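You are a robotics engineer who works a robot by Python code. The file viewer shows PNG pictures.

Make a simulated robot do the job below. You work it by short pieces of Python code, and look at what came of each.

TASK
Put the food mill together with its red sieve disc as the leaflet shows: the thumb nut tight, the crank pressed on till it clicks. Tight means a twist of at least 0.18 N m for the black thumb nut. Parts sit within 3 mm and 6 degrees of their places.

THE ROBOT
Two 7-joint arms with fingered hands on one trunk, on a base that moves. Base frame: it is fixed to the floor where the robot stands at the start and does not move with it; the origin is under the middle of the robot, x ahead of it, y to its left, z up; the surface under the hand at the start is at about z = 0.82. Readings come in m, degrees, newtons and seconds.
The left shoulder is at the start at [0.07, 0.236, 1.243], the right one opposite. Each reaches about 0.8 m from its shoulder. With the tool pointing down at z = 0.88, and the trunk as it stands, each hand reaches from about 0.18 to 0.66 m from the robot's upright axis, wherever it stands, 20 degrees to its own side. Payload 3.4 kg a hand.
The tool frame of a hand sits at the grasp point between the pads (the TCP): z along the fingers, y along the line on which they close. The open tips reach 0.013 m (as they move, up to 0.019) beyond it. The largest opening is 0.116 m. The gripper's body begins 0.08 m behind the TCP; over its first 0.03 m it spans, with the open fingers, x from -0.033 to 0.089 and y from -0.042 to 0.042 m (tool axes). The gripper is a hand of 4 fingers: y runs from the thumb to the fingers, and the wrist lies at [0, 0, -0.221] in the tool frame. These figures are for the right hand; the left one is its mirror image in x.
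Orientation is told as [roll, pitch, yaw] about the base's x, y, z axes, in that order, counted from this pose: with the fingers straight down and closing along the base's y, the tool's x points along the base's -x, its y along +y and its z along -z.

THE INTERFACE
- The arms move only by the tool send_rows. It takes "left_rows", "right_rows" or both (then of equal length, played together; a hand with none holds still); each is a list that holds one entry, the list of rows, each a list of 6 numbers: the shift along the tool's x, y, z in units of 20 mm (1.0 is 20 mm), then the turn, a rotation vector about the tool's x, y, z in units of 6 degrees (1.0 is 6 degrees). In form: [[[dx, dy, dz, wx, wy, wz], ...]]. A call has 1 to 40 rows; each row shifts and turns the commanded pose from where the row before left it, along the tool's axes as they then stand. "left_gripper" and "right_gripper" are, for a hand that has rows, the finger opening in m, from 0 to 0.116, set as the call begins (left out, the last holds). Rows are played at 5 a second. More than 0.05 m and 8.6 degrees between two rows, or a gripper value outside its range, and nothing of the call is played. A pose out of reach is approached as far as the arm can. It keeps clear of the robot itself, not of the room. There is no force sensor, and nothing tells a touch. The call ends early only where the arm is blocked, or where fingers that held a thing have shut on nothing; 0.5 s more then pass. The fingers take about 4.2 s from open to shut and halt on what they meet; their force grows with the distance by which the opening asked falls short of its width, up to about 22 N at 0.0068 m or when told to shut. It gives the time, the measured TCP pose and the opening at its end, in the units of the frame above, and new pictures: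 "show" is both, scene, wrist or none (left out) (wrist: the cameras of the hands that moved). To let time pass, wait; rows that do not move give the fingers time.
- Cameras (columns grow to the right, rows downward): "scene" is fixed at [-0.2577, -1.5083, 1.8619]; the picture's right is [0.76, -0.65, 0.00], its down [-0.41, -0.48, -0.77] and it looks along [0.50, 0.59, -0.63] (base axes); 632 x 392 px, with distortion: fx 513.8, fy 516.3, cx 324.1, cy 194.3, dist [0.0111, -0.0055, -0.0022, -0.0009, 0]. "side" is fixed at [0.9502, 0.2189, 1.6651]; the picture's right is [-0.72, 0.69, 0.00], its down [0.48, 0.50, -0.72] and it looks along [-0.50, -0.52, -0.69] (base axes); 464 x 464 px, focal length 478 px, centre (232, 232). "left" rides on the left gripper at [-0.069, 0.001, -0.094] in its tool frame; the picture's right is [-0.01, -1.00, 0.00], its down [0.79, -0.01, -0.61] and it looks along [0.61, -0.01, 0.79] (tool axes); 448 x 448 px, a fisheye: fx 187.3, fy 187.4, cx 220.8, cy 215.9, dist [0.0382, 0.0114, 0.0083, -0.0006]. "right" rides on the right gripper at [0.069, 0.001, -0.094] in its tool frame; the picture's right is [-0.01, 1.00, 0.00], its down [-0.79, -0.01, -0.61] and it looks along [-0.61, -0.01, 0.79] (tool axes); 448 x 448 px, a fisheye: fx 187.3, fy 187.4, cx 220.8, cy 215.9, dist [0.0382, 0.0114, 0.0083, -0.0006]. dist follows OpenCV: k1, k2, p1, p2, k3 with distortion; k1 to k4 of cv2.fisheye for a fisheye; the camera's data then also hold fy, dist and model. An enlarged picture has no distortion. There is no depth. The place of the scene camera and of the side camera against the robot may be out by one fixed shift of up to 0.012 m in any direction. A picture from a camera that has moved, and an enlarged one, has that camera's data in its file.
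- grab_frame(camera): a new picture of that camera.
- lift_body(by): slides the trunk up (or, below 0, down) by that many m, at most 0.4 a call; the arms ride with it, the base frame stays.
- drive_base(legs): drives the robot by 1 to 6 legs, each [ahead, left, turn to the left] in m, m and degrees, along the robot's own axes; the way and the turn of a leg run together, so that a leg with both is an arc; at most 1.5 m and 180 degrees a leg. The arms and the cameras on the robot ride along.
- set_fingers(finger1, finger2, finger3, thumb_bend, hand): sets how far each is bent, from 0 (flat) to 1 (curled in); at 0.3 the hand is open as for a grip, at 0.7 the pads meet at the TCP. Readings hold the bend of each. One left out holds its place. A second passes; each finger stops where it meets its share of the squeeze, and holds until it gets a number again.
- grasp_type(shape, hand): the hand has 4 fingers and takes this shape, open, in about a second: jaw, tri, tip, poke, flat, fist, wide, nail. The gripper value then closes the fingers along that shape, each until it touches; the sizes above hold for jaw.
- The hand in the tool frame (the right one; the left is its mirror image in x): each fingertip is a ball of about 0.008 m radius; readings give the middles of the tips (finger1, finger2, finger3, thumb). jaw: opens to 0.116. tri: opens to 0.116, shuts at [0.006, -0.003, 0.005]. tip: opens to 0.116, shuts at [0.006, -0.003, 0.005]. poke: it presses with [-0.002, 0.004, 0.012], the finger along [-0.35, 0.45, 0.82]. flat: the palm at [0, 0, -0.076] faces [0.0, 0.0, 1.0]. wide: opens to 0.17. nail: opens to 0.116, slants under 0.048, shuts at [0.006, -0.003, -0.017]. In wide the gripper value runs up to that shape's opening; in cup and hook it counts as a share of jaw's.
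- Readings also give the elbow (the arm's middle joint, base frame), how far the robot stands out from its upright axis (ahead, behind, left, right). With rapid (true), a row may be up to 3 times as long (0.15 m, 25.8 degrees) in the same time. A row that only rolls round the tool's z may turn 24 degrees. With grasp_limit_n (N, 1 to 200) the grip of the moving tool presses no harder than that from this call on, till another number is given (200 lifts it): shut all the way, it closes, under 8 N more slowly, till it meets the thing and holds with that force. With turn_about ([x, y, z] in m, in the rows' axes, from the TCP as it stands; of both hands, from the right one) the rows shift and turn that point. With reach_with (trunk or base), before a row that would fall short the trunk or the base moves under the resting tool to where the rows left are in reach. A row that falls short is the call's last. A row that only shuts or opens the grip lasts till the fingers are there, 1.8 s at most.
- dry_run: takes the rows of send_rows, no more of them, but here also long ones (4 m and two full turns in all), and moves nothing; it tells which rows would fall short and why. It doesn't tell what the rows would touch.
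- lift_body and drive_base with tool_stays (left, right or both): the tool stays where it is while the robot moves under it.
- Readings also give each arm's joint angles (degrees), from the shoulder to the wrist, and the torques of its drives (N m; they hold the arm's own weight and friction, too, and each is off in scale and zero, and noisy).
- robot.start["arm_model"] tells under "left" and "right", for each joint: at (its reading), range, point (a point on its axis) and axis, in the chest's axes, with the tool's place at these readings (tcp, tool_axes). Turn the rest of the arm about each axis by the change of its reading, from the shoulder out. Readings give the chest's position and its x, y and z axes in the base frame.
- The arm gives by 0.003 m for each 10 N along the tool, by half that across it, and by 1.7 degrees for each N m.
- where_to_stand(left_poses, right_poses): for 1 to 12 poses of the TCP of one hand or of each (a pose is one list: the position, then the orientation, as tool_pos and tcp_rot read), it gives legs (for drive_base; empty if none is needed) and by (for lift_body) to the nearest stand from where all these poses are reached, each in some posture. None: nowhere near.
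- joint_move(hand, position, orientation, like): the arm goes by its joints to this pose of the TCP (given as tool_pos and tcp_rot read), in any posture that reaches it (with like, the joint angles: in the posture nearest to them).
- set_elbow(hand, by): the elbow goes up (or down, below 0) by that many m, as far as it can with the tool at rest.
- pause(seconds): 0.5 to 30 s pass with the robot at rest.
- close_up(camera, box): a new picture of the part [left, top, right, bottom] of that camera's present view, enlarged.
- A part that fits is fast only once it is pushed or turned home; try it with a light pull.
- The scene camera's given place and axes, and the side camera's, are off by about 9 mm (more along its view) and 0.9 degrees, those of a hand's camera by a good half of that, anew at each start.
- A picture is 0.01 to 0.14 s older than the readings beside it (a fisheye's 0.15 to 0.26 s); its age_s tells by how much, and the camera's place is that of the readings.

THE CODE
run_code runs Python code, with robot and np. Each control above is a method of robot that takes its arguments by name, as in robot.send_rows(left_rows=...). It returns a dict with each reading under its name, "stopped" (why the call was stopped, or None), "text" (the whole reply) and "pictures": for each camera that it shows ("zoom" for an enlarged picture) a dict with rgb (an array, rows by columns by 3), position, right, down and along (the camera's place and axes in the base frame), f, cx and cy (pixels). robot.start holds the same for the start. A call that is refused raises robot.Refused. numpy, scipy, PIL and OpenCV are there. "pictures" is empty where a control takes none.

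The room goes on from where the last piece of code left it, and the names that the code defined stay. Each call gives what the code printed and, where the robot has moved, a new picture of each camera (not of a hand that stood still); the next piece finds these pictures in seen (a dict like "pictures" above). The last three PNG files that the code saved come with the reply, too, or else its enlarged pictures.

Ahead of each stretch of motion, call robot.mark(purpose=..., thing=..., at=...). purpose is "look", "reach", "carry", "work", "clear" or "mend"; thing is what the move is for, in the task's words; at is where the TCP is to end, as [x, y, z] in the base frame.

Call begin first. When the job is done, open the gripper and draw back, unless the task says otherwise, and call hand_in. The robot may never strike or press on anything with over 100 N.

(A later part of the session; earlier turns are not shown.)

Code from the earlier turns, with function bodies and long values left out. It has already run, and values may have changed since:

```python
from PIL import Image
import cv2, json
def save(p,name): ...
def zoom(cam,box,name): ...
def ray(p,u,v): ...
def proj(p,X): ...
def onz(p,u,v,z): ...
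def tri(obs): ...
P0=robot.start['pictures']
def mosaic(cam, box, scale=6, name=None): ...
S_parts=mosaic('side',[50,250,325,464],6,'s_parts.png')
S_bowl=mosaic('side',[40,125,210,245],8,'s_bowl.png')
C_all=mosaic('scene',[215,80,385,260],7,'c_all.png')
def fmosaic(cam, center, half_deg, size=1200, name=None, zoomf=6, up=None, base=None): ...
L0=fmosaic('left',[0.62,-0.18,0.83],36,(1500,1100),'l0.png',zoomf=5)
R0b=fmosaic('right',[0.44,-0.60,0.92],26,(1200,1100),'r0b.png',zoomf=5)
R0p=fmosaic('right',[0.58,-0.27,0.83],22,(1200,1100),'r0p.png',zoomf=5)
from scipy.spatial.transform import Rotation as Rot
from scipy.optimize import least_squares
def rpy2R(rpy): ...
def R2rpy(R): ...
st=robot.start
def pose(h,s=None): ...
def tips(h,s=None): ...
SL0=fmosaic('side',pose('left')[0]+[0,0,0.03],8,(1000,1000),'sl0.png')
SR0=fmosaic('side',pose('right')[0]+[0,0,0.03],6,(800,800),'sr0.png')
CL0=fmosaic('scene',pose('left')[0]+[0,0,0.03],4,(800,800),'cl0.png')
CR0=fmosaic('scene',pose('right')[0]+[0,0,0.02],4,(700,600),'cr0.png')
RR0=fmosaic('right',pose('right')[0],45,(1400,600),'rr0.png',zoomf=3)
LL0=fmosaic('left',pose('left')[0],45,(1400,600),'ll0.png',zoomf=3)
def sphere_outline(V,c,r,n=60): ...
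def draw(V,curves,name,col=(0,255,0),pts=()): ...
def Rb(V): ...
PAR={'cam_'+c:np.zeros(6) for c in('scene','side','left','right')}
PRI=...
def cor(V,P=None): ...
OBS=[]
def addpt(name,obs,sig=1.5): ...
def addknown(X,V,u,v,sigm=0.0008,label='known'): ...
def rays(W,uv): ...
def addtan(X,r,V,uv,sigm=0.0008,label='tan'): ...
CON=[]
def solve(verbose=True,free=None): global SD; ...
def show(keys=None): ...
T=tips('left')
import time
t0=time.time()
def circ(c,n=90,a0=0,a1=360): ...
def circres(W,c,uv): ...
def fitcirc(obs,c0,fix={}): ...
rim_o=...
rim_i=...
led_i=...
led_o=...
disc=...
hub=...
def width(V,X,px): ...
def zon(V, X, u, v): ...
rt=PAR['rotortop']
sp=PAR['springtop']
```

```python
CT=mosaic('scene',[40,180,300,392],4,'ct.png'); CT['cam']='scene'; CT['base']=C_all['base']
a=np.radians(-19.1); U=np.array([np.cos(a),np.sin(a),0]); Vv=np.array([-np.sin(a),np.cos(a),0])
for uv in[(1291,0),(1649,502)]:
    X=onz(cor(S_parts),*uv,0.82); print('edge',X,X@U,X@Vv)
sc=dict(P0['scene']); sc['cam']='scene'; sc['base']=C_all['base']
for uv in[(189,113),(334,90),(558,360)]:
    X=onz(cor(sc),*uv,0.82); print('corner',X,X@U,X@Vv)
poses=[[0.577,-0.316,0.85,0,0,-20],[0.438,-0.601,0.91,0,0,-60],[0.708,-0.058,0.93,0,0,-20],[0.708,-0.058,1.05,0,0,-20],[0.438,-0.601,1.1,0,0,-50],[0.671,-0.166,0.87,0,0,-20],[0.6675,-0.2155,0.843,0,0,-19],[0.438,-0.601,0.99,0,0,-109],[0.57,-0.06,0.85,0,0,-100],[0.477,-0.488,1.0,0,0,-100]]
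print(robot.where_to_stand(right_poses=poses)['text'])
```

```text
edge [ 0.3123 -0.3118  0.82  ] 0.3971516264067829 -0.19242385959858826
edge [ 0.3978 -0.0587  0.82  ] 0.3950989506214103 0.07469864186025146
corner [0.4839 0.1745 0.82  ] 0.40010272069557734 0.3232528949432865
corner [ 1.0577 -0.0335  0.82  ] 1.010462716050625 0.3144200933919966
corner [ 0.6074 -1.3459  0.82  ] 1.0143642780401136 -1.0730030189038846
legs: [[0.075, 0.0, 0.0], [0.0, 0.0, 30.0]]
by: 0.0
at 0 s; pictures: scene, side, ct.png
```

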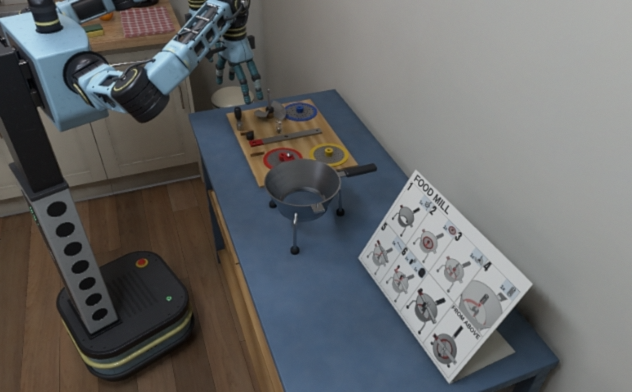

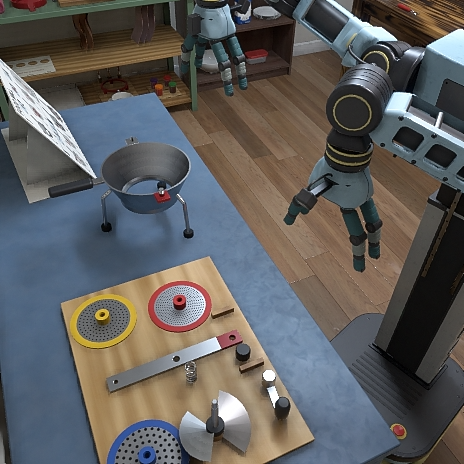

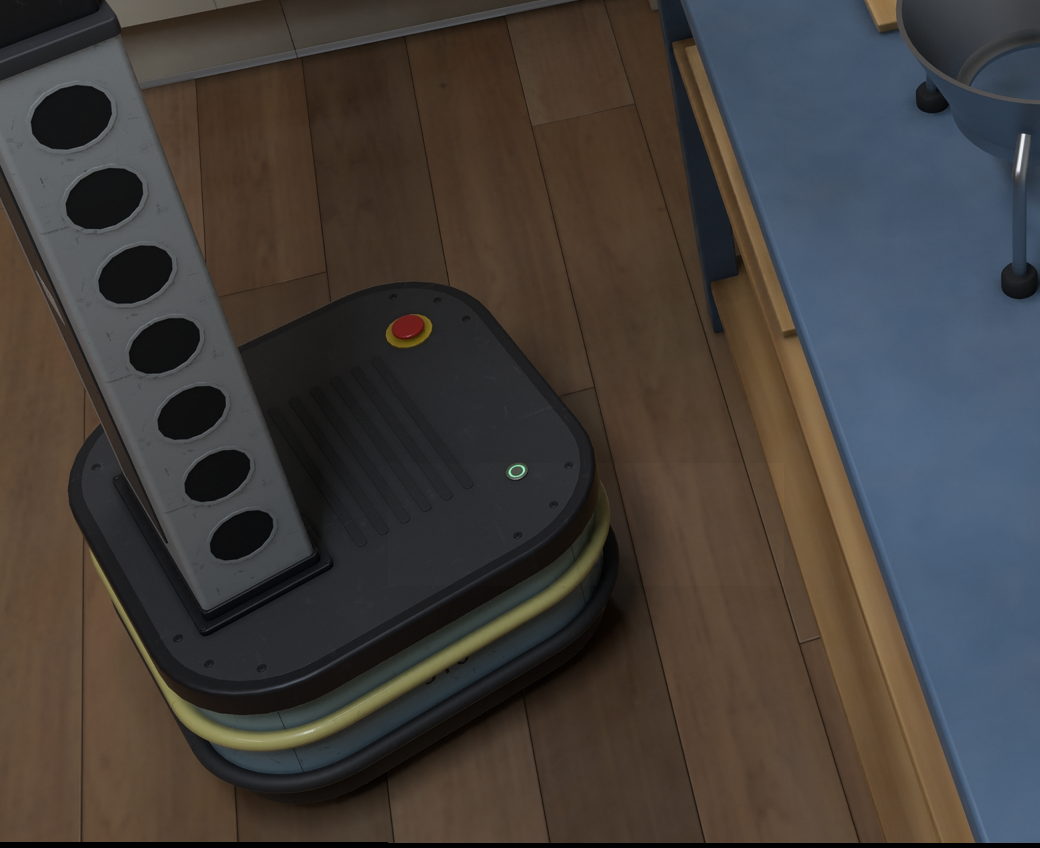

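```python
def rep(r):
    global st
    st=r
    print('stopped',r['stopped'],'t',r['t'])
    for k in('right_tool_pos','right_tcp_rot','right_opening','right_shape','right_bend','right_fingertips','right_joint angles','right_joint torques','right_elbow','chest position'):
        print(' ',k,r.get(k))
    return r
robot.mark(purpose='reach',thing='red sieve disc',at=[0.572,-0.237,1.234])
r=rep(robot.drive_base(legs=[[0.05,-0.012,28]])); print(r['robot x, y, heading'],r['left_tool_pos'])
r=rep(robot.grasp_type(shape='tri',hand='right'))
```

```text
stopped None t 2.5
  right_tool_pos [0.5754, -0.2288, 1.2358]
  right_tcp_rot [0.1, 0.0, 28.8]
  right_opening 0.1158
  right_shape jaw
  right_bend [0.3, 0.3, 0.3, 0.3]
  right_fingertips [[0.0189, 0.0664, 0.0054], [-0.0193, 0.066, 0.0054], [-0.0196, -0.0663, 0.0047], [0.0196, -0.0659, 0.0049]]
  right_joint angles [14.9, 105.3, 13.2, 100.9, 111.6, -114.0, -74.7]
  right_joint torques [4.17, 9.85, 4.93, -2.18, 0.08, 0.04, -0.1]
  right_elbow [0.3567, -0.3959, 1.3247]
  chest position [0.0544, 0.0014, 1.2439]
[0.0486, -0.0016, 29.0] [0.4889, 0.1807, 1.1639]
stopped None t 3.4
  right_tool_pos [0.5758, -0.2285, 1.2356]
  right_tcp_rot [0.1, 0.0, 28.8]
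  right_opening 0.1158
  right_shape tri
  right_bend [0.3, 0.3, 0.3, 0.3]
  right_fingertips [[0.0189, 0.0664, 0.0054], [-0.0193, 0.066, 0.0054], [-0.0196, -0.0663, 0.0047], [0.0196, -0.0659, 0.0049]]
  right_joint angles [14.8, 105.3, 13.2, 100.9, 111.7, -113.9, -74.7]
  right_joint torques [4.32, 9.89, 4.71, -1.75, 0.03, -0.03, -0.06]
  right_elbow [0.3567, -0.3959, 1.3247]
  chest position [0.0548, 0.0017, 1.2439]
at 3 s; pictures: scene, right, left, side
```

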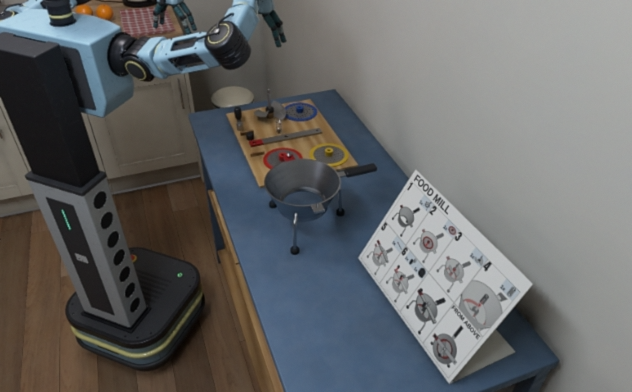

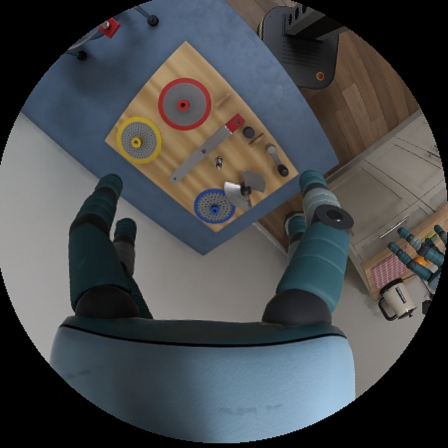

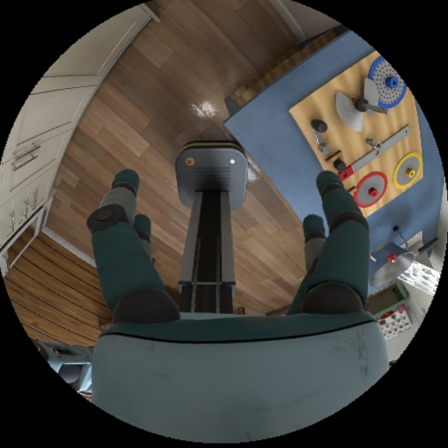

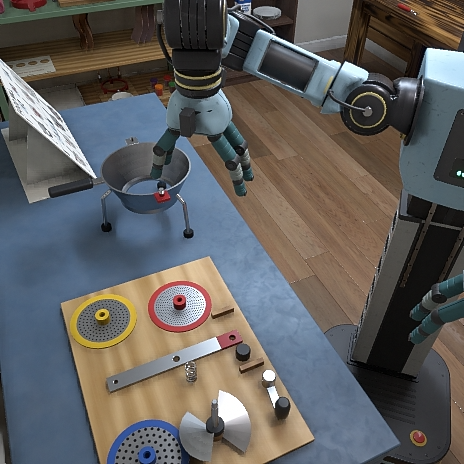

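```python
def shot(V,name):
    V['shot']=name
    if name not in PAR:
        PAR[name]=np.zeros(6); PRI[name]=(np.zeros(6),np.array([.0003]*3+[.0012]*3))
    return V
for V in(R0b,R0p): shot(V,'shot0')
R1=shot(fmosaic('right',[0.66,-0.2,0.84],30,(1400,1300),'r1.png',zoomf=5),'shot1')
names=[k for k in PAR if len(PAR[k])==3]
draw(R1,[],'r1.png',pts=proj(cor(R1),np.array([PAR[k] for k in names])))
for k in names: print(k,proj(cor(R1),PAR[k])[0].round(1))
SR1=fmosaic('side',pose('right')[0]+[0,0,0.02],8,(800,600),'sr1.png')
draw(SR1,[sphere_outline(cor(SR1),t,0.008) for t in tips('right')],'sr1.png'); print(proj(cor(SR1),tips('right')))
T1=tips('right')
```

```text
redhub [499.2 352.2]
yelhub [181.9 575.7]
bluehub [ 702.1 1047.8]
barmid [629.6 652.5]
barsmall [439.8 826.7]
barred [839.7 459.7]
barc1 [847.2 405.8]
barc2 [894.  458.2]
barc3 [760.7 484.1]
barc4 [809.2 536. ]
barc5 [393.2 825.8]
barc6 [442.1 868.5]
nut [919.  531.4]
crankhub [1072.   630.7]
crankknob [1175.3  779.7]
rotortop [ 943.2 1022.8]
springtop [728.9 741.4]
stud [-100.9 -349.1]
pin [-1104.1 -1405.7]
tab1 [  28.7 -313. ]
tab2 [ -43.1 -214.2]
tab3 [-1059.5 -1474.1]
tab4 [-1120.3 -1330.6]
bd1 [ 503.7 -104.6]
bd2 [-58.4 539.6]
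bd3 [1274.4  775.7]
[[641.2952 401.9349]
 [596.6488 492.4061]
 [ 97.1967 389.9028]
 [160.5021 306.457 ]]
at 3 s; pictures: r1.png, sr1.png
```

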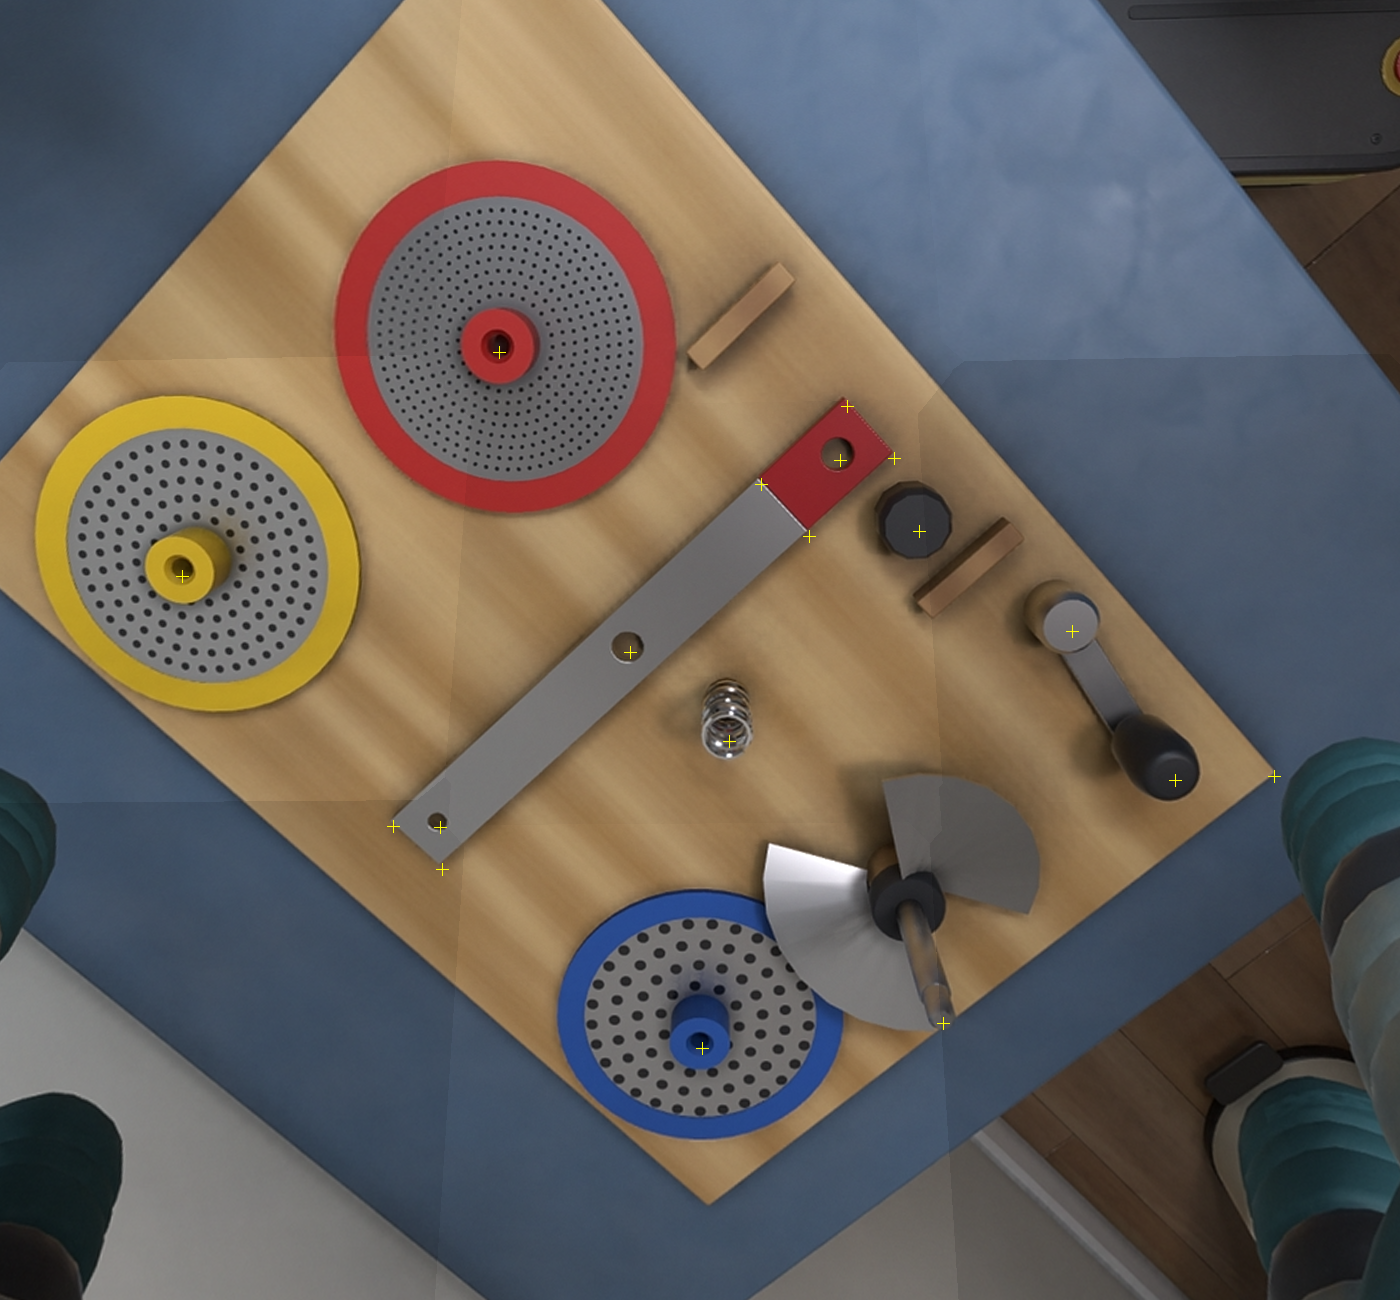

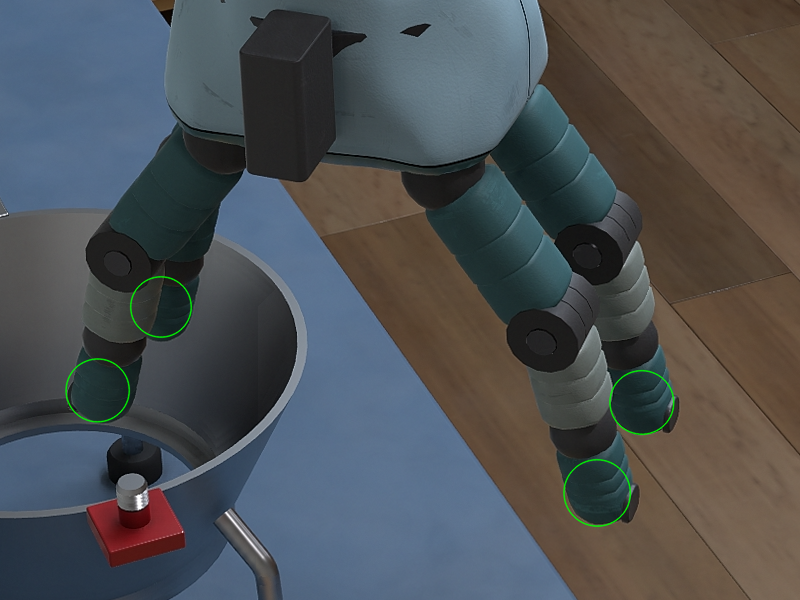

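```python
for k,uv,s in[('redhub',(497.5,346),1.5),('yelhub',(179.5,570),1.5),('bluehub',(699.5,1043),1.5),('barmid',(627.5,647),1.5),('barsmall',(437.5,821.5),1.5),('barred',(837.5,453.5),1.5),('barc1',(844,399),2),('barc2',(893,452),2),('barc3',(759,480),2),('barc4',(808,530),2),('barc5',(391,821),2),('barc6',(440,864),2),('nut',(917,525),2),('crankhub',(1070,625.5),2),('crankknob',(1173,775),4),('rotortop',(941,1019),3),('springtop',(727,736),2.5),('bd3',(1271,771),3)]:
    addpt(k,[(R1,*uv)],s)
for X,uv in zip(T1,[(643,401),(599,491),(100,388),(162,305)]): addknown(X,SR1,*uv)
solve(); show(['cam_right','cam_side','redhub','stud','pin','rotortop','barmid','bd1','shot1'])
CMD=[*pose('right')]
def plan(wps,start=None,vmax=0.04,wmax=8.0,ease=True):
    # wps: list of (pos, R[, vmax]); straight legs, eased at both ends
    p,R=start or CMD; seq=[]
    for i,w in enumerate(wps):
        q,Q=np.array(w[0],float),w[1]; v=w[2] if len(w)>2 else vmax
        rv=Rot.from_matrix(R.T@Q).as_rotvec()
        n=max(1,int(np.ceil(max(np.linalg.norm(q-p)/v,np.degrees(np.linalg.norm(rv))/wmax)-1e-6)))
        for s in np.arange(1,n+1)/n: seq.append((p+(q-p)*s,R@Rot.from_rotvec(rv*s).as_matrix()))
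        p,R=q,Q
    return seq
def torows(seq,start=None):
    p,R=start or CMD; rows=[]
    for q,Q in seq:
        rows.append([float(x) for x in np.r_[R.T@(q-p)/0.02,np.degrees(Rot.from_matrix(R.T@Q).as_rotvec())/6]]); p,R=q,Q
    return rows
def play(seq,grip=None,lim=None,quiet=False,**kw):
    global CMD,st
    rows=torows(seq)
    if grip is not None: kw['right_gripper']=grip
    if lim is not None: kw['grasp_limit_n']=lim
    r=robot.send_rows(right_rows=[rows],**kw); CMD=[*seq[-1]]; st=r
    if not quiet: rep(r)
    p,R=pose('right'); print('  err mm',((p-CMD[0])*1000).round(1),'deg',np.degrees(Rot.from_matrix(R@CMD[1].T).as_rotvec()).round(2),'rows',len(rows))
    extra=[l for l in r['text'].split('\n') if not any(l.startswith(s) for s in('t:','left_','right_','trunk','robot x','stands','chest'))]
    if extra: print('  TEXT',extra)
    return r
def go(wps,grip=None,lim=None,hold=0,vmax=0.04,**kw):
    seq=plan(wps,vmax=vmax); seq+= [seq[-1]]*hold
    return play(seq,grip,lim,**kw)
def Y(yaw): return rpy2R([0,0,yaw])
GC=np.array([0.006,-0.003,0.0])
def tcp_for(X,R,g): return np.array(X)-R@np.array(g)
tgt=tcp_for([*PAR['redhub'][:2],0.885],Y(-20),GC)
print(robot.dry_run(right_rows=[torows(plan([(tgt,Y(-20))]))])['text'])
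robot.mark(purpose='reach',thing='red sieve disc',at=[float(tgt[0]),float(tgt[1]),0.848])
r=go([(tgt+[0,0,0.05],Y(-20)),(tgt,Y(-20),0.02)],grip=0.05)
```

```text
big stud scene [ 0.2 -3.1]
cost 44.25386876189759 319
cam_right [ 6.3 -0.3 -2.3  0.3 12.4  6.4] [0.5 0.4 0.5 2.1 2.1 1.7]
cam_side [ 0.5 -2.9  5.9  2.5 12.2 -9.5] [1.4 1.2 1.4 1.6 1.7 1.3]
redhub [ 576.9 -315.8  851.2] [0.7 0.8 1.1]
stud [ 476.6 -488.5  995. ] [0.6 0.7 0.8]
pin [ 398.2 -714.6  990.6] [1.  1.4 1.1]
rotortop [707.9 -58.  946.4] [0.8 0.7 1.1]
barmid [ 667.2 -215.6  837.4] [0.8 0.8 1.1]
bd1 [ 431.4 -384.6  828. ] [0.9 0.9 1.2]
shot1 [ 0.1  0.2  0.1 -1.6  0.7  0.2] [0.3 0.3 0.3 1.2 1.  1.1]
every row is in reach
right fingertips at the last pose, as now bent (base frame): [[0.586, -0.246, 0.881], [0.622, -0.259, 0.881], [0.577, -0.383, 0.881], [0.542, -0.37, 0.881]]
stopped None t 6.9
  right_tool_pos [0.5825, -0.3128, 0.8852]
  right_tcp_rot [-0.1, 0.2, -19.8]
  right_opening 0.0495
  right_shape tri
  right_bend [0.53, 0.53, 0.53, 0.53]
  right_fingertips [[0.0186, 0.0317, 0.0051], [-0.0183, 0.0321, 0.0055], [-0.0186, -0.0323, 0.0047], [0.0186, -0.0332, 0.0033]]
  right_joint angles [28.6, 103.2, -63.4, 103.1, 94.9, -54.6, -39.6]
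  right_joint torques [4.07, 10.36, 4.5, -0.74, 0.11, -0.02, -0.06]
  right_elbow [0.3507, -0.4123, 1.2817]
  chest position [0.0546, 0.0014, 1.2443]
  err mm [-1.   2.2  0.2] deg [-0.03  0.22  0.2 ] rows 11
  TEXT ["right joints allow a turn about the tool's z of: [210.0, -130.0]"]
at 7 s; pictures: scene, right, side
```

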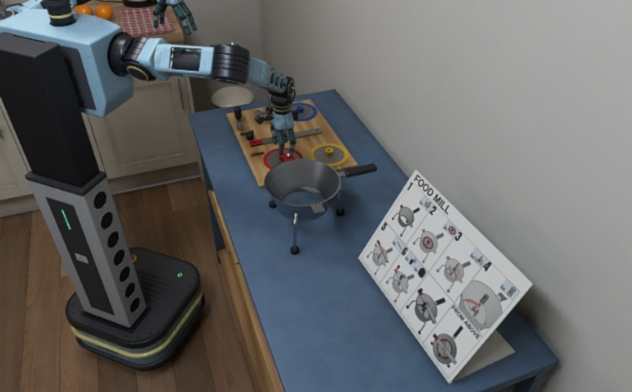

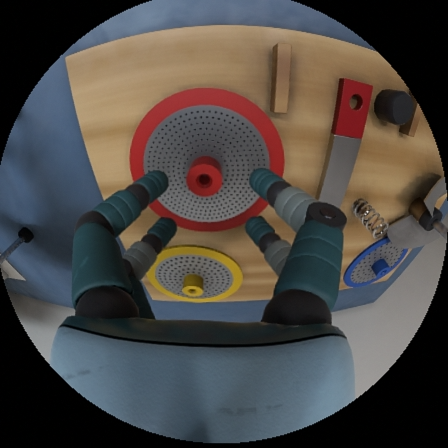

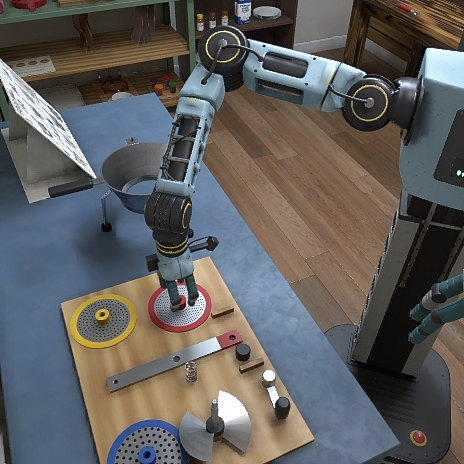

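```python
R2=shot(fmosaic('right',[0.61,-0.28,0.84],45,(1400,1100),'r2.png',zoomf=3),'shot2')
draw(R2,[sphere_outline(cor(R2),t,0.008) for t in tips('right')]+[proj(cor(R2),circ([*PAR['redhub'],0.014]))],'r2.png',pts=proj(cor(R2),np.array([PAR[k] for k in names[:17]])))
for k in names[:17]: print(k,proj(cor(R2),PAR[k])[0].round(1))
SR2=fmosaic('side',pose('right')[0]+[0,0,0.0],4,(800,700),'sr2.png')
draw(SR2,[sphere_outline(cor(SR2),t,0.008) for t in tips('right')],'sr2.png'); print(proj(cor(SR2),tips('right')))
CR2=fmosaic('scene',pose('right')[0]+[0,0,0.0],2.6,(800,700),'cr2.png')
draw(CR2,[sphere_outline(cor(CR2),t,0.008) for t in tips('right')],'cr2.png'); print(proj(cor(CR2),tips('right')))
T2=tips('right')
g=robot.grab_frame(camera='right'); print(g.keys(), g['text'])
```

```text
redhub [459.6 495.1]
yelhub [384.9 963.5]
bluehub [1200.9  857.3]
barmid [915.6 642.6]
barsmall [825.6 889.6]
barred [1081.3  186.8]
barc1 [1053.7   80.1]
barc2 [1176.9  104.4]
barc3 [972.3 329.2]
barc4 [1082.9  338.7]
barc5 [781.9 917.5]
barc6 [852.5 907.6]
nut [1304.5  195. ]
crankhub [1638.4  143.1]
crankknob [1969.2  245.6]
rotortop [1851.4  896.1]
springtop [1162.4  688.9]
[[480.2372 496.5182]
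 [281.1236 563.5482]
 [162.6816 296.8647]
 [355.3572 227.9633]]
[[236.7391 299.8505]
 [410.3888 267.5455]
 [507.6816 432.9098]
 [328.4661 464.5047]]
dict_keys(['stopped', 'text', 'taken', 'pictures']) taken
at 7 s; pictures: r2.png, sr2.png, cr2.png
```

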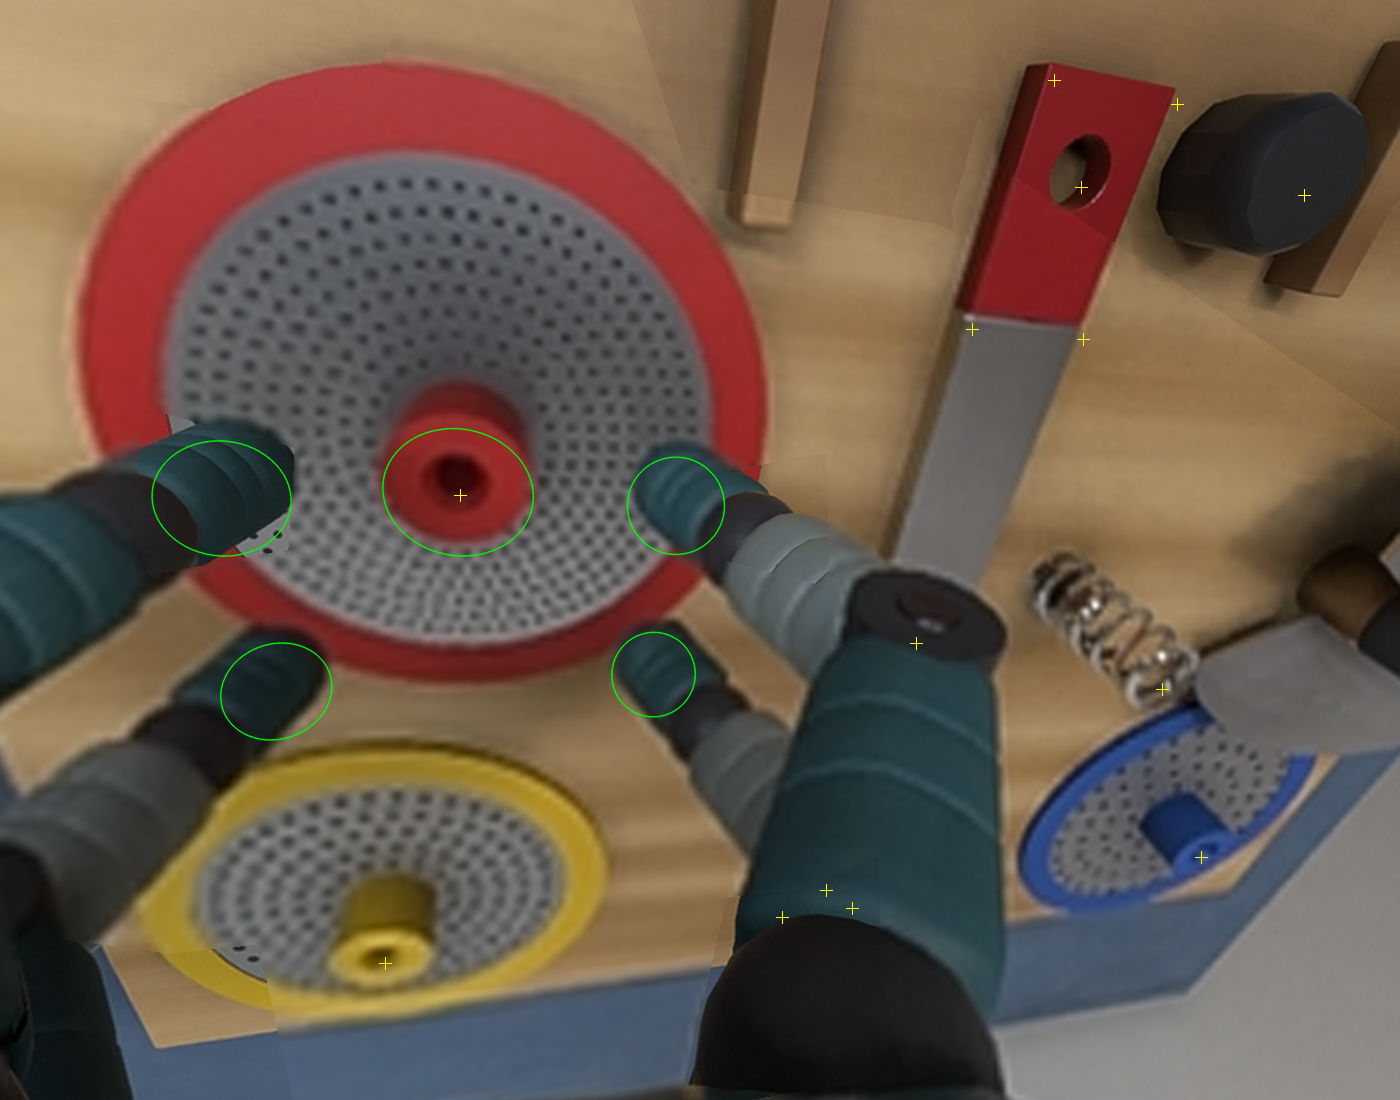

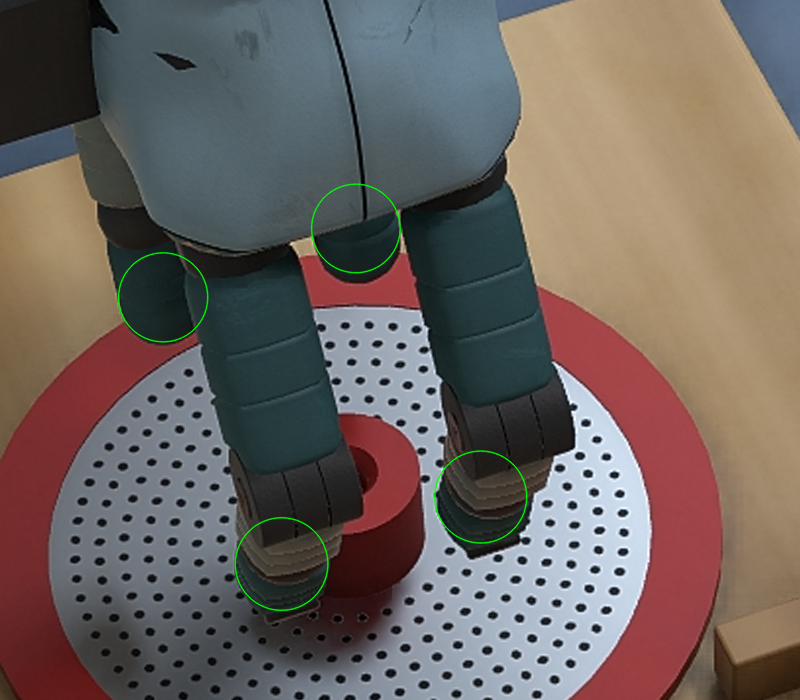

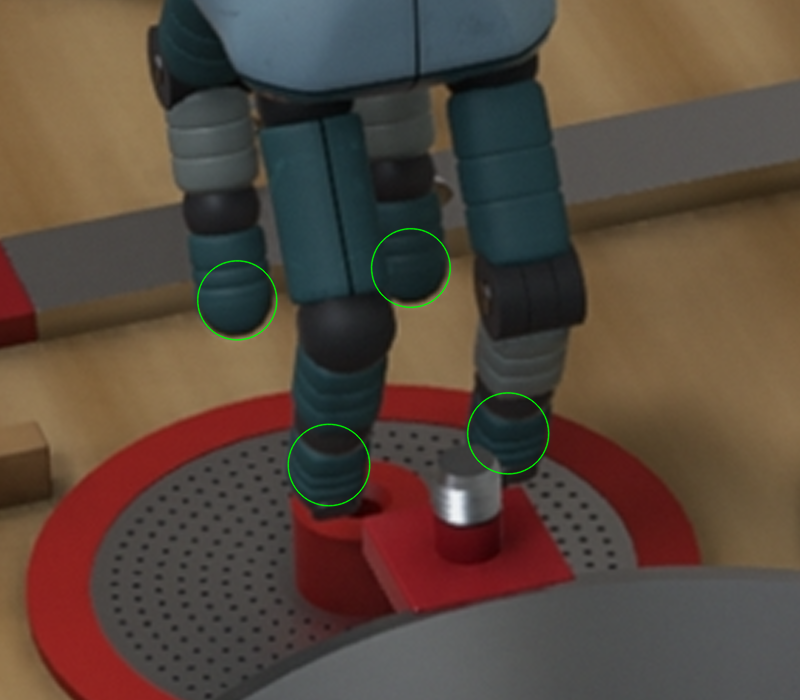

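```python
for V,p,rpy in((RR0,[0.3494,-0.4537,1.2346],[0.1,0.1,0]),(R1,[0.5758,-0.2285,1.2356],[0.1,0,28.8]),(R2,[0.5825,-0.3128,0.8852],[-0.1,0.2,-19.8])):
    R=rpy2R(rpy); print(R.T@(V['position']-p)); print((R.T@Rb(V)).T)
print({k:v for k,v in seen['right'].items() if k!='rgb'})
for box in([150,120,260,230],[60,100,209,249],[300,60,448,208],[180,150,230,200]):
    r=robot.close_up(camera='right',box=box); q=r['pictures']['zoom']; print(r['text'],{k:v for k,v in q.items() if k!='rgb'})
```

```text
[ 0.0682 -0.0005 -0.0955]
[[-0.0082  1.     -0.0006]
 [-0.7945 -0.0069 -0.6072]
 [-0.6072 -0.0045  0.7945]]
[ 0.0693  0.0007 -0.0951]
[[-0.0069  1.      0.0006]
 [-0.7962 -0.0052 -0.605 ]
 [-0.605  -0.0046  0.7962]]
[ 0.07    0.0003 -0.0933]
[[-0.0084  1.      0.0005]
 [-0.7942 -0.0064 -0.6076]
 [-0.6076 -0.0056  0.7942]]
{'position': array([ 0.5171, -0.2888,  0.9787]), 'right': array([ 0.3467,  0.938 , -0.0023]), 'down': array([ 0.7474, -0.2747,  0.6048]), 'along': array([ 0.5667, -0.2114, -0.7963]), 'f': 187.3, 'cx': 220.8, 'cy': 215.9, 'fy': 187.4, 'dist': array([ 0.0382,  0.0114,  0.0083, -0.0006]), 'model': 'fisheye', 'age_s': 0.225}
3.63 times; it has an f, cx and cy of its own {'position': array([ 0.5171, -0.2888,  0.9787]), 'right': array([ 0.3467,  0.938 , -0.0023]), 'down': array([ 0.7474, -0.2747,  0.6048]), 'along': array([ 0.5667, -0.2114, -0.7963]), 'f': 679.3, 'cx': 291.4, 'cy': 394.3, 'age_s': 0.225}
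1.99 times; it has an f, cx and cy of its own {'position': array([ 0.5171, -0.2888,  0.9787]), 'right': array([ 0.3467,  0.938 , -0.0023]), 'down': array([ 0.7474, -0.2747,  0.6048]), 'along': array([ 0.5667, -0.2114, -0.7963]), 'f': 372.9, 'cx': 471.7, 'cy': 351.4, 'age_s': 0.225}
1.14 times; it has an f, cx and cy of its own {'position': array([ 0.5171, -0.2888,  0.9787]), 'right': array([ 0.3467,  0.938 , -0.0023]), 'down': array([ 0.7474, -0.2747,  0.6048]), 'along': array([ 0.5667, -0.2114, -0.7963]), 'f': 213.3, 'cx': -9.7, 'cy': 457.4, 'age_s': 0.225}
8.40 times; it has an f, cx and cy of its own {'position': array([ 0.5171, -0.2888,  0.9787]), 'right': array([ 0.3467,  0.938 , -0.0023]), 'down': array([ 0.7474, -0.2747,  0.6048]), 'along': array([ 0.5667, -0.2114, -0.7963]), 'f': 1572.7, 'cx': 364.0, 'cy': 581.9, 'age_s': 0.225}
at 7 s; pictures: 193_zoom.png, 194_zoom.png, 195_zoom.png
```

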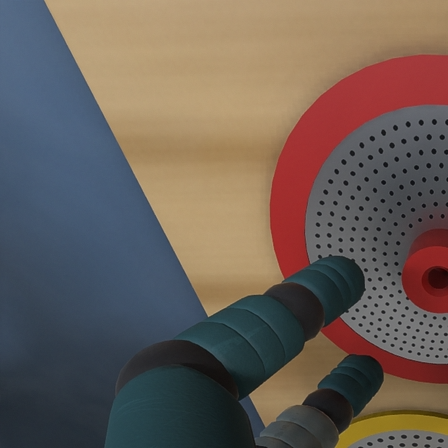

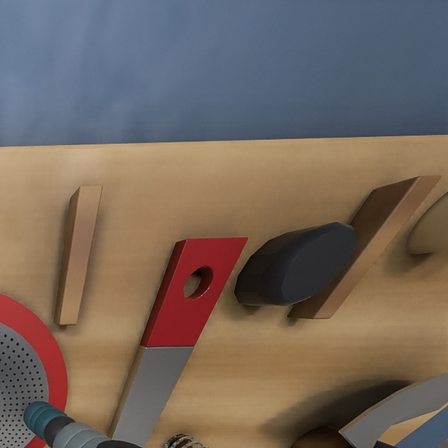

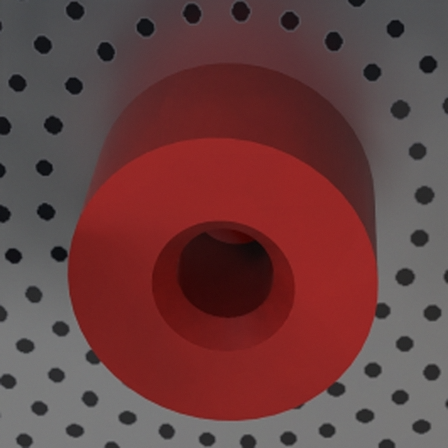

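```python
def orth(M): U_,_,Vt=np.linalg.svd(M); return U_@Vt
MNT={'right':(np.array([0.069,0.0007,-0.0942]),orth(np.array([[-0.008,1,0],[-0.7949,-0.0063,-0.6066],[-0.6066,-0.0049,0.7949]]).T)),
     'left':(np.array([-0.069,0.0007,-0.0942]),orth(np.array([[-0.008,-1,0],[0.7949,-0.0063,-0.6066],[0.6066,-0.0049,0.7949]]).T))}
SHOT={}
def newshot(name,p,R,Vcam=None,h='right'):
    SHOT[name]=(np.array(p),R); m=np.zeros(6); s=np.array([.0005]*3+[.0017]*3)
    if Vcam is not None:
        Rc=Rb(Vcam)@MNT[h][1].T; pc=Vcam['position']-Rc@MNT[h][0]
        m=0.5*np.r_[pc-p,Rot.from_matrix(Rc@R.T).as_rotvec()]; s=s*0.8
    PAR[name]=m.copy(); PRI[name]=(m,s)
def spose(name,P=None):
    P=P or PAR; p,R=SHOT[name]; e=P[name]
    return p+e[:3],cv2.Rodrigues(e[3:].astype(float))[0]@R
def cor(V,P=None):
    P=P or PAR
    e=P['cam_'+V['cam']]
    if '_R' not in V: V['_R']=Rb(V)
    R=V['_R']; E=cv2.Rodrigues(e[3:].astype(float))[0]; W=dict(V)
    if V['cam'] in MNT:
        p,Rt=spose(V['shot'],P); m,Rm=MNT[V['cam']]
        W['position']=p+Rt@(m+Rm@e[:3]); M=Rt@Rm@E@R.T
    else:
        W['position']=V['position']+R@e[:3]; M=R@E@R.T
    for k in('right','down','along'): W[k]=M@V[k]
    return W
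def tw(name,x,P=None):
    p,R=spose(name,P); return p+np.array(x)@R.T
def wt(name,X,P=None):
    p,R=spose(name,P); return (np.array(X)-p)@R
def addtool(name,x,V,u,v,sigm=0.0007):
    sig=sigm*V['f']/np.linalg.norm(tw(name,x)-V['position'])
    OBS.append((V,(lambda P,W:(proj(W,tw(name,x,P))[0]-[u,v])/sig),'tool'+name))
def addtan(name,x,r,V,uv,sigm=0.0006):
    OBS.append((V,(lambda P,W:(np.linalg.norm(np.cross(rays(W,uv),tw(name,x,P)-W['position']),axis=1)-r)/sigm),'tan'+name))
OBS[:]=[o for o in OBS if o[2] not in('known','tan')]
newshot('shot0',*pose('right',robot.start),RR0); newshot('shotL',*pose('left',robot.start),LL0,'left')
newshot('shot1',[0.5758,-0.2285,1.2356],rpy2R([0.1,0,28.8]),R1); newshot('shot2',*pose('right'),R2)
RR0['shot']='shot0'; LL0['shot']='shotL'; L0['shot']='shotL'
def TN(y): return np.array([[.019,y,.005],[-.019,y,.005],[-.019,-y,.005],[.019,-y,.005]])
TO=TN(.066); TOL=TO*[-1,1,1]
for V,n,T,uv in((SL0,'shotL',TOL,[(637,870),(741,776),(252,459),(137,536)]),(SR0,'shot0',TO,[(595,594),(487,641),(151,477),(258,438)]),(CR0,'shot0',TO,[(180,311),(291,271),(554,439),(439,484)]),(SR1,'shot1',TO,[(643,401),(599,491),(100,388),(162,305)])):
    for x,(u,v) in zip(T,uv): addtool(n,x,V,u,v)
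addtool('shotL',TOL[2],CL0,469,572,0.001)
for x,uv in zip(TO,[[(1003,180),(1020,150),(1055,137),(1090,143)],[(957,360),(970,332),(1000,321)],[(355,360),(343,338),(312,330),(275,340)],[(291,195),(275,160),(235,144),(200,151)]]): addtan('shot0',x,0.008,RR0,uv)
for x,uv in zip(TOL,[[(379,160),(360,128),(325,114),(290,122)],[(431,335),(417,310),(388,301)],[(1029,335),(1043,309),(1072,301),(1105,309)],[(1094,160),(1110,129),(1146,115),(1185,122)]]): addtan('shotL',x,0.008,LL0,uv)
def fmosaic(cam,center,half_deg,size=1000,name=None,zoomf=6,up=None,shot=None):
    base=robot.grab_frame(camera=cam)['pictures']; base=base[list(base)[0]]
    h,w=base['rgb'].shape[:2]
    al=np.array(center,float)-base['position']; al/=np.linalg.norm(al)
    B={k:v for k,v in base.items() if k!='rgb'}
    if cam not in MNT or shot:   # aim with the calibration
        T=dict(B,cam=cam,base=B,shot=shot); C=cor(T); d=np.array(center,float)-C['position']
        al=sum((d@C[k])*B[k] for k in('right','down','along')); al/=np.linalg.norm(al)
    dn=base['down'] if up is None else -np.array(up,float)
    rt=np.cross(dn,al); rt/=np.linalg.norm(rt); dn=np.cross(al,rt)
    if np.isscalar(size): size=(size,size)
    W,H=size
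    V=dict(position=base['position'],right=rt,down=dn,along=al,f=W/2/np.tan(np.radians(half_deg)),cx=W/2,cy=H/2,cam=cam,base=B,shot=shot)
    u,v=np.meshgrid(np.arange(W),np.arange(H))
    D=((u.ravel()-V['cx'])/V['f'])[:,None]*rt+((v.ravel()-V['cy'])/V['f'])[:,None]*dn+al
    mb=proj(base,(D+V['position']).reshape(H,W,3)[::10,::10].reshape(-1,3))
    x0,y0=np.maximum(mb.min(0),0); x1,y1=np.minimum(mb.max(0)+1,[w,h])
    out=np.zeros((H,W,3),np.uint8); best=np.full((H,W),-1.0)
    tw_,th=w/zoomf,h/zoomf
    nx=max(1,int(np.ceil((x1-x0+2)/(tw_*0.85)))); ny=max(1,int(np.ceil((y1-y0+2)/(th*0.85))))
    for j in range(ny):
        for i in range(nx):
            xc=x0+(i+.5)*(x1-x0)/nx; yc=y0+(j+.5)*(y1-y0)/ny
            xx=min(max(xc-tw_/2,0),w-tw_); yy=min(max(yc-th/2,0),h-th)
            try: q=robot.close_up(camera=cam,box=[float(xx),float(yy),float(xx+tw_),float(yy+th)])['pictures']['zoom']
            except robot.Refused as e: continue
            m=proj(q,D+q['position']).reshape(H,W,2).astype(np.float32)
            im=cv2.remap(q['rgb'],m[...,0],m[...,1],cv2.INTER_CUBIC)
            qh,qw=q['rgb'].shape[:2]
            mg=np.minimum(np.minimum(m[...,0],qw-1-m[...,0]),np.minimum(m[...,1],qh-1-m[...,1]))
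            mg[(D@q['along']).reshape(H,W)<=0]=-1
            sc=q['f']+mg*0.5
            ok=(mg>1)&(sc>best); out[ok]=im[ok]; best[ok]=sc[ok]
    V['rgb']=out
    if name: save(V,name)
    return V
solve(); show(['cam_right','cam_side','cam_scene','redhub','shot0','shot1','shot2'])
R2=fmosaic('right',[0.61,-0.28,0.84],45,(1400,1100),'r2.png',zoomf=6,shot='shot2')
draw(R2,[sphere_outline(cor(R2),t,0.008) for t in tw('shot2',TN(0.0325))]+[proj(cor(R2),circ([*PAR['redhub'],0.014]))],'r2.png',pts=proj(cor(R2),np.array([PAR[k] for k in names[:17]])))
for k in names[:17]: print(k,proj(cor(R2),PAR[k])[0].round(1))
```

```text
big stud scene [ 0.1 -3.2]
cost 35.47844336251783 331
cam_right [ 5.2  1.3 -2.7  1.5 13.2  6.4] [0.5 0.4 0.4 1.9 2.1 1.7]
cam_side [ 1.3 -3.   6.   2.8 10.6 -9. ] [1.5 1.4 1.5 1.7 1.9 1.4]
cam_scene [-11.2  -4.   -1.9  -1.3  12.  -17.3] [2.3 2.1 4.4 1.5 1.5 1.8]
redhub [ 577.5 -316.2  851.9] [0.7 0.8 1.1]
shot0 [ 0.6 -0.7  0.6 -0.3  0.1 -1. ] [0.4 0.4 0.4 1.1 1.2 1.2]
shot1 [-0.1  0.1  0.4  0.1  0.9  0.9] [0.4 0.4 0.3 1.2 1.1 1.2]
shot2 [-0.5 -0.1 -0.4 -0.4 -0.5 -0.2] [0.4 0.4 0.4 1.4 1.4 1.4]
redhub [500.7 499.7]
yelhub [427.6 962.5]
bluehub [1258.6  871.6]
barmid [955.1 646.6]
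barsmall [864.6 898.3]
barred [1122.5  181.1]
barc1 [1092.5   74.5]
barc2 [1221.8   94.3]
barc3 [1010.8  327.9]
barc4 [1126.   335.4]
barc5 [820.2 925.9]
barc6 [892.3 917.3]
nut [1359.5  182.2]
crankhub [1727.1  116.8]
crankknob [2113.7  214. ]
rotortop [1994.9  921.5]
springtop [1214.8  694.2]
at 7 s; pictures: r2.png
```

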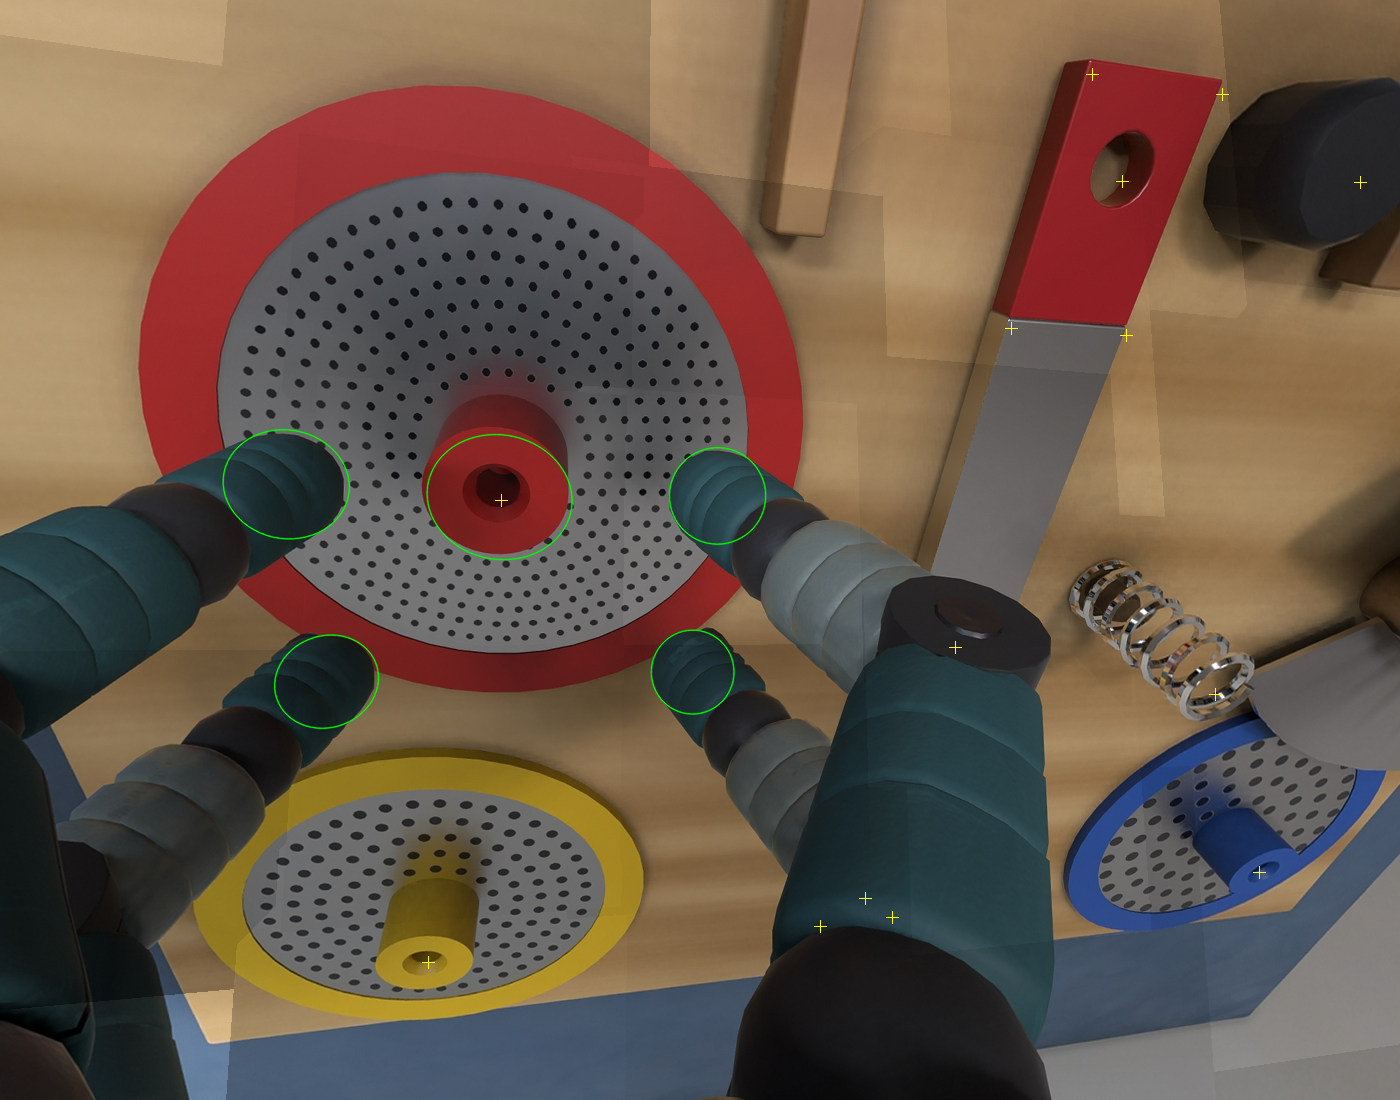

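```python
for k,uv,s in[('redhub',(496.5,492.5),1.5),('yelhub',(425,963),1.5),('bluehub',(1264,872),1.5),('barred',(1122.5,169),1.5),('barc1',(1091,60),2),('barc2',(1222,80),2),('barc3',(1009,319),2),('barc4',(1126,326),2),('springtop',(1216,688),3)]:
    addpt(k,[(R2,*uv)],s)
T=TN(0.0328)
for x,uv in zip(T,[[(670,495),(685,461),(715,448)],[(652,670),(665,641),(692,630)],[(374,672),(360,646),(328,634)],[(344,485),(325,449),(282,434)]]): addtan('shot2',x,0.008,R2,uv)
addtool('shot2',T[0],CR2,233,298);addtool('shot2',T[1],CR2,408,264);addtool('shot2',T[3],SR2,356,238);addtool('shot2',T[2],SR2,163,300)
solve(); show(['cam_right','cam_side','cam_scene','redhub','barmid','stud','pin','shot0','shot1','shot2'])
p2,R2_=spose('shot2'); print(p2-CMD[0],R2rpy(R2_))
```

```text
big stud scene [-0.  -3.4]
cost 44.98059527436553 369
cam_right [ 5.5  1.6 -2.1  4.2 11.6  6.9] [0.3 0.3 0.3 1.4 1.5 1.5]
cam_side [ 0.8 -2.8  6.8  3.2 11.6 -9.6] [1.4 1.3 1.2 1.4 1.6 1.1]
cam_scene [-10.8  -5.8  -3.   -3.   11.4 -16.3] [2.2 1.9 3.  1.1 1.3 1.6]
redhub [ 576.5 -316.4  851.5] [0.5 0.4 0.6]
barmid [ 666.8 -216.5  837.5] [0.6 0.5 0.6]
stud [ 476.6 -488.9  995.6] [0.6 0.6 0.7]
pin [ 398.3 -714.9  991.1] [0.9 1.1 1. ]
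shot0 [ 0.4 -0.6  0.6 -0.  -0.6 -0.5] [0.4 0.4 0.3 1.1 1.1 1.1]
shot1 [-0.3  0.1  0.4  0.6  1.5  1.5] [0.3 0.4 0.3 1.2 1.1 1.2]
shot2 [ 0.  -0.2 -0.6 -0.9  0.3 -1.3] [0.4 0.3 0.4 1.2 1.3 1.2]
[-0.001   0.002  -0.0004] [ -0.1576   0.1999 -19.8745]
at 7 s; pictures: none, as the robot has not moved
```

```python
CMD=[p2,R2_]
tg=np.array([*PAR['redhub'][:2],0.8505])
robot.mark(purpose='reach',thing='red sieve disc',at=tg.tolist())
r=go([(tg+[0,0,0.015],Y(-20),0.015),(tg,Y(-20),0.008)],grip=0.024)
NS=[2]
def snap():
    NS[0]+=1; n='shot%d'%NS[0]
    b=robot.grab_frame(camera='right')['pictures']; b=b[list(b)[0]]
    newshot(n,*pose('right'),dict(b,base=b)); p,R=spose(n); print(n,p,R2rpy(R),'err',((p-CMD[0])*1000).round(1)); return n
sn=snap()
V=fmosaic('right',tw(sn,[0,0,0.005]),25,(900,800),'v.png',shot=sn)
draw(V,[sphere_outline(cor(V),t,0.008) for t in tw(sn,st['right_fingertips'])]+[proj(cor(V),circ([*PAR['redhub'],0.014]))],'v.png')
```

```text
stopped None t 8.3
  right_tool_pos [0.5761, -0.319, 0.8509]
  right_tcp_rot [0.1, -0.3, -19.9]
  right_opening 0.0236
  right_shape tri
  right_bend [0.61, 0.61, 0.62, 0.62]
  right_fingertips [[0.0187, 0.021, 0.0049], [-0.0186, 0.02, 0.0057], [-0.0193, -0.02, 0.0041], [0.0185, -0.0197, 0.0043]]
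  right_joint angles [26.3, 100.5, -66.3, 101.2, 92.5, -49.1, -39.0]
  right_joint torques [3.28, 9.71, 4.4, -1.26, -0.04, 0.01, -0.03]
  right_elbow [0.3569, -0.4109, 1.2702]
  chest position [0.0548, 0.0013, 1.2442]
  err mm [-0.4 -2.6  0.4] deg [-0.01 -0.32  0.1 ] rows 4
  TEXT ["right joints allow a turn about the tool's z of: [210.0, -130.0]"]
shot3 [ 0.5757 -0.3178  0.8509] [  0.1197  -0.2869 -19.9098] err [-0.8 -1.3  0.4]
at 8 s; pictures: scene, right, side, v.png
```

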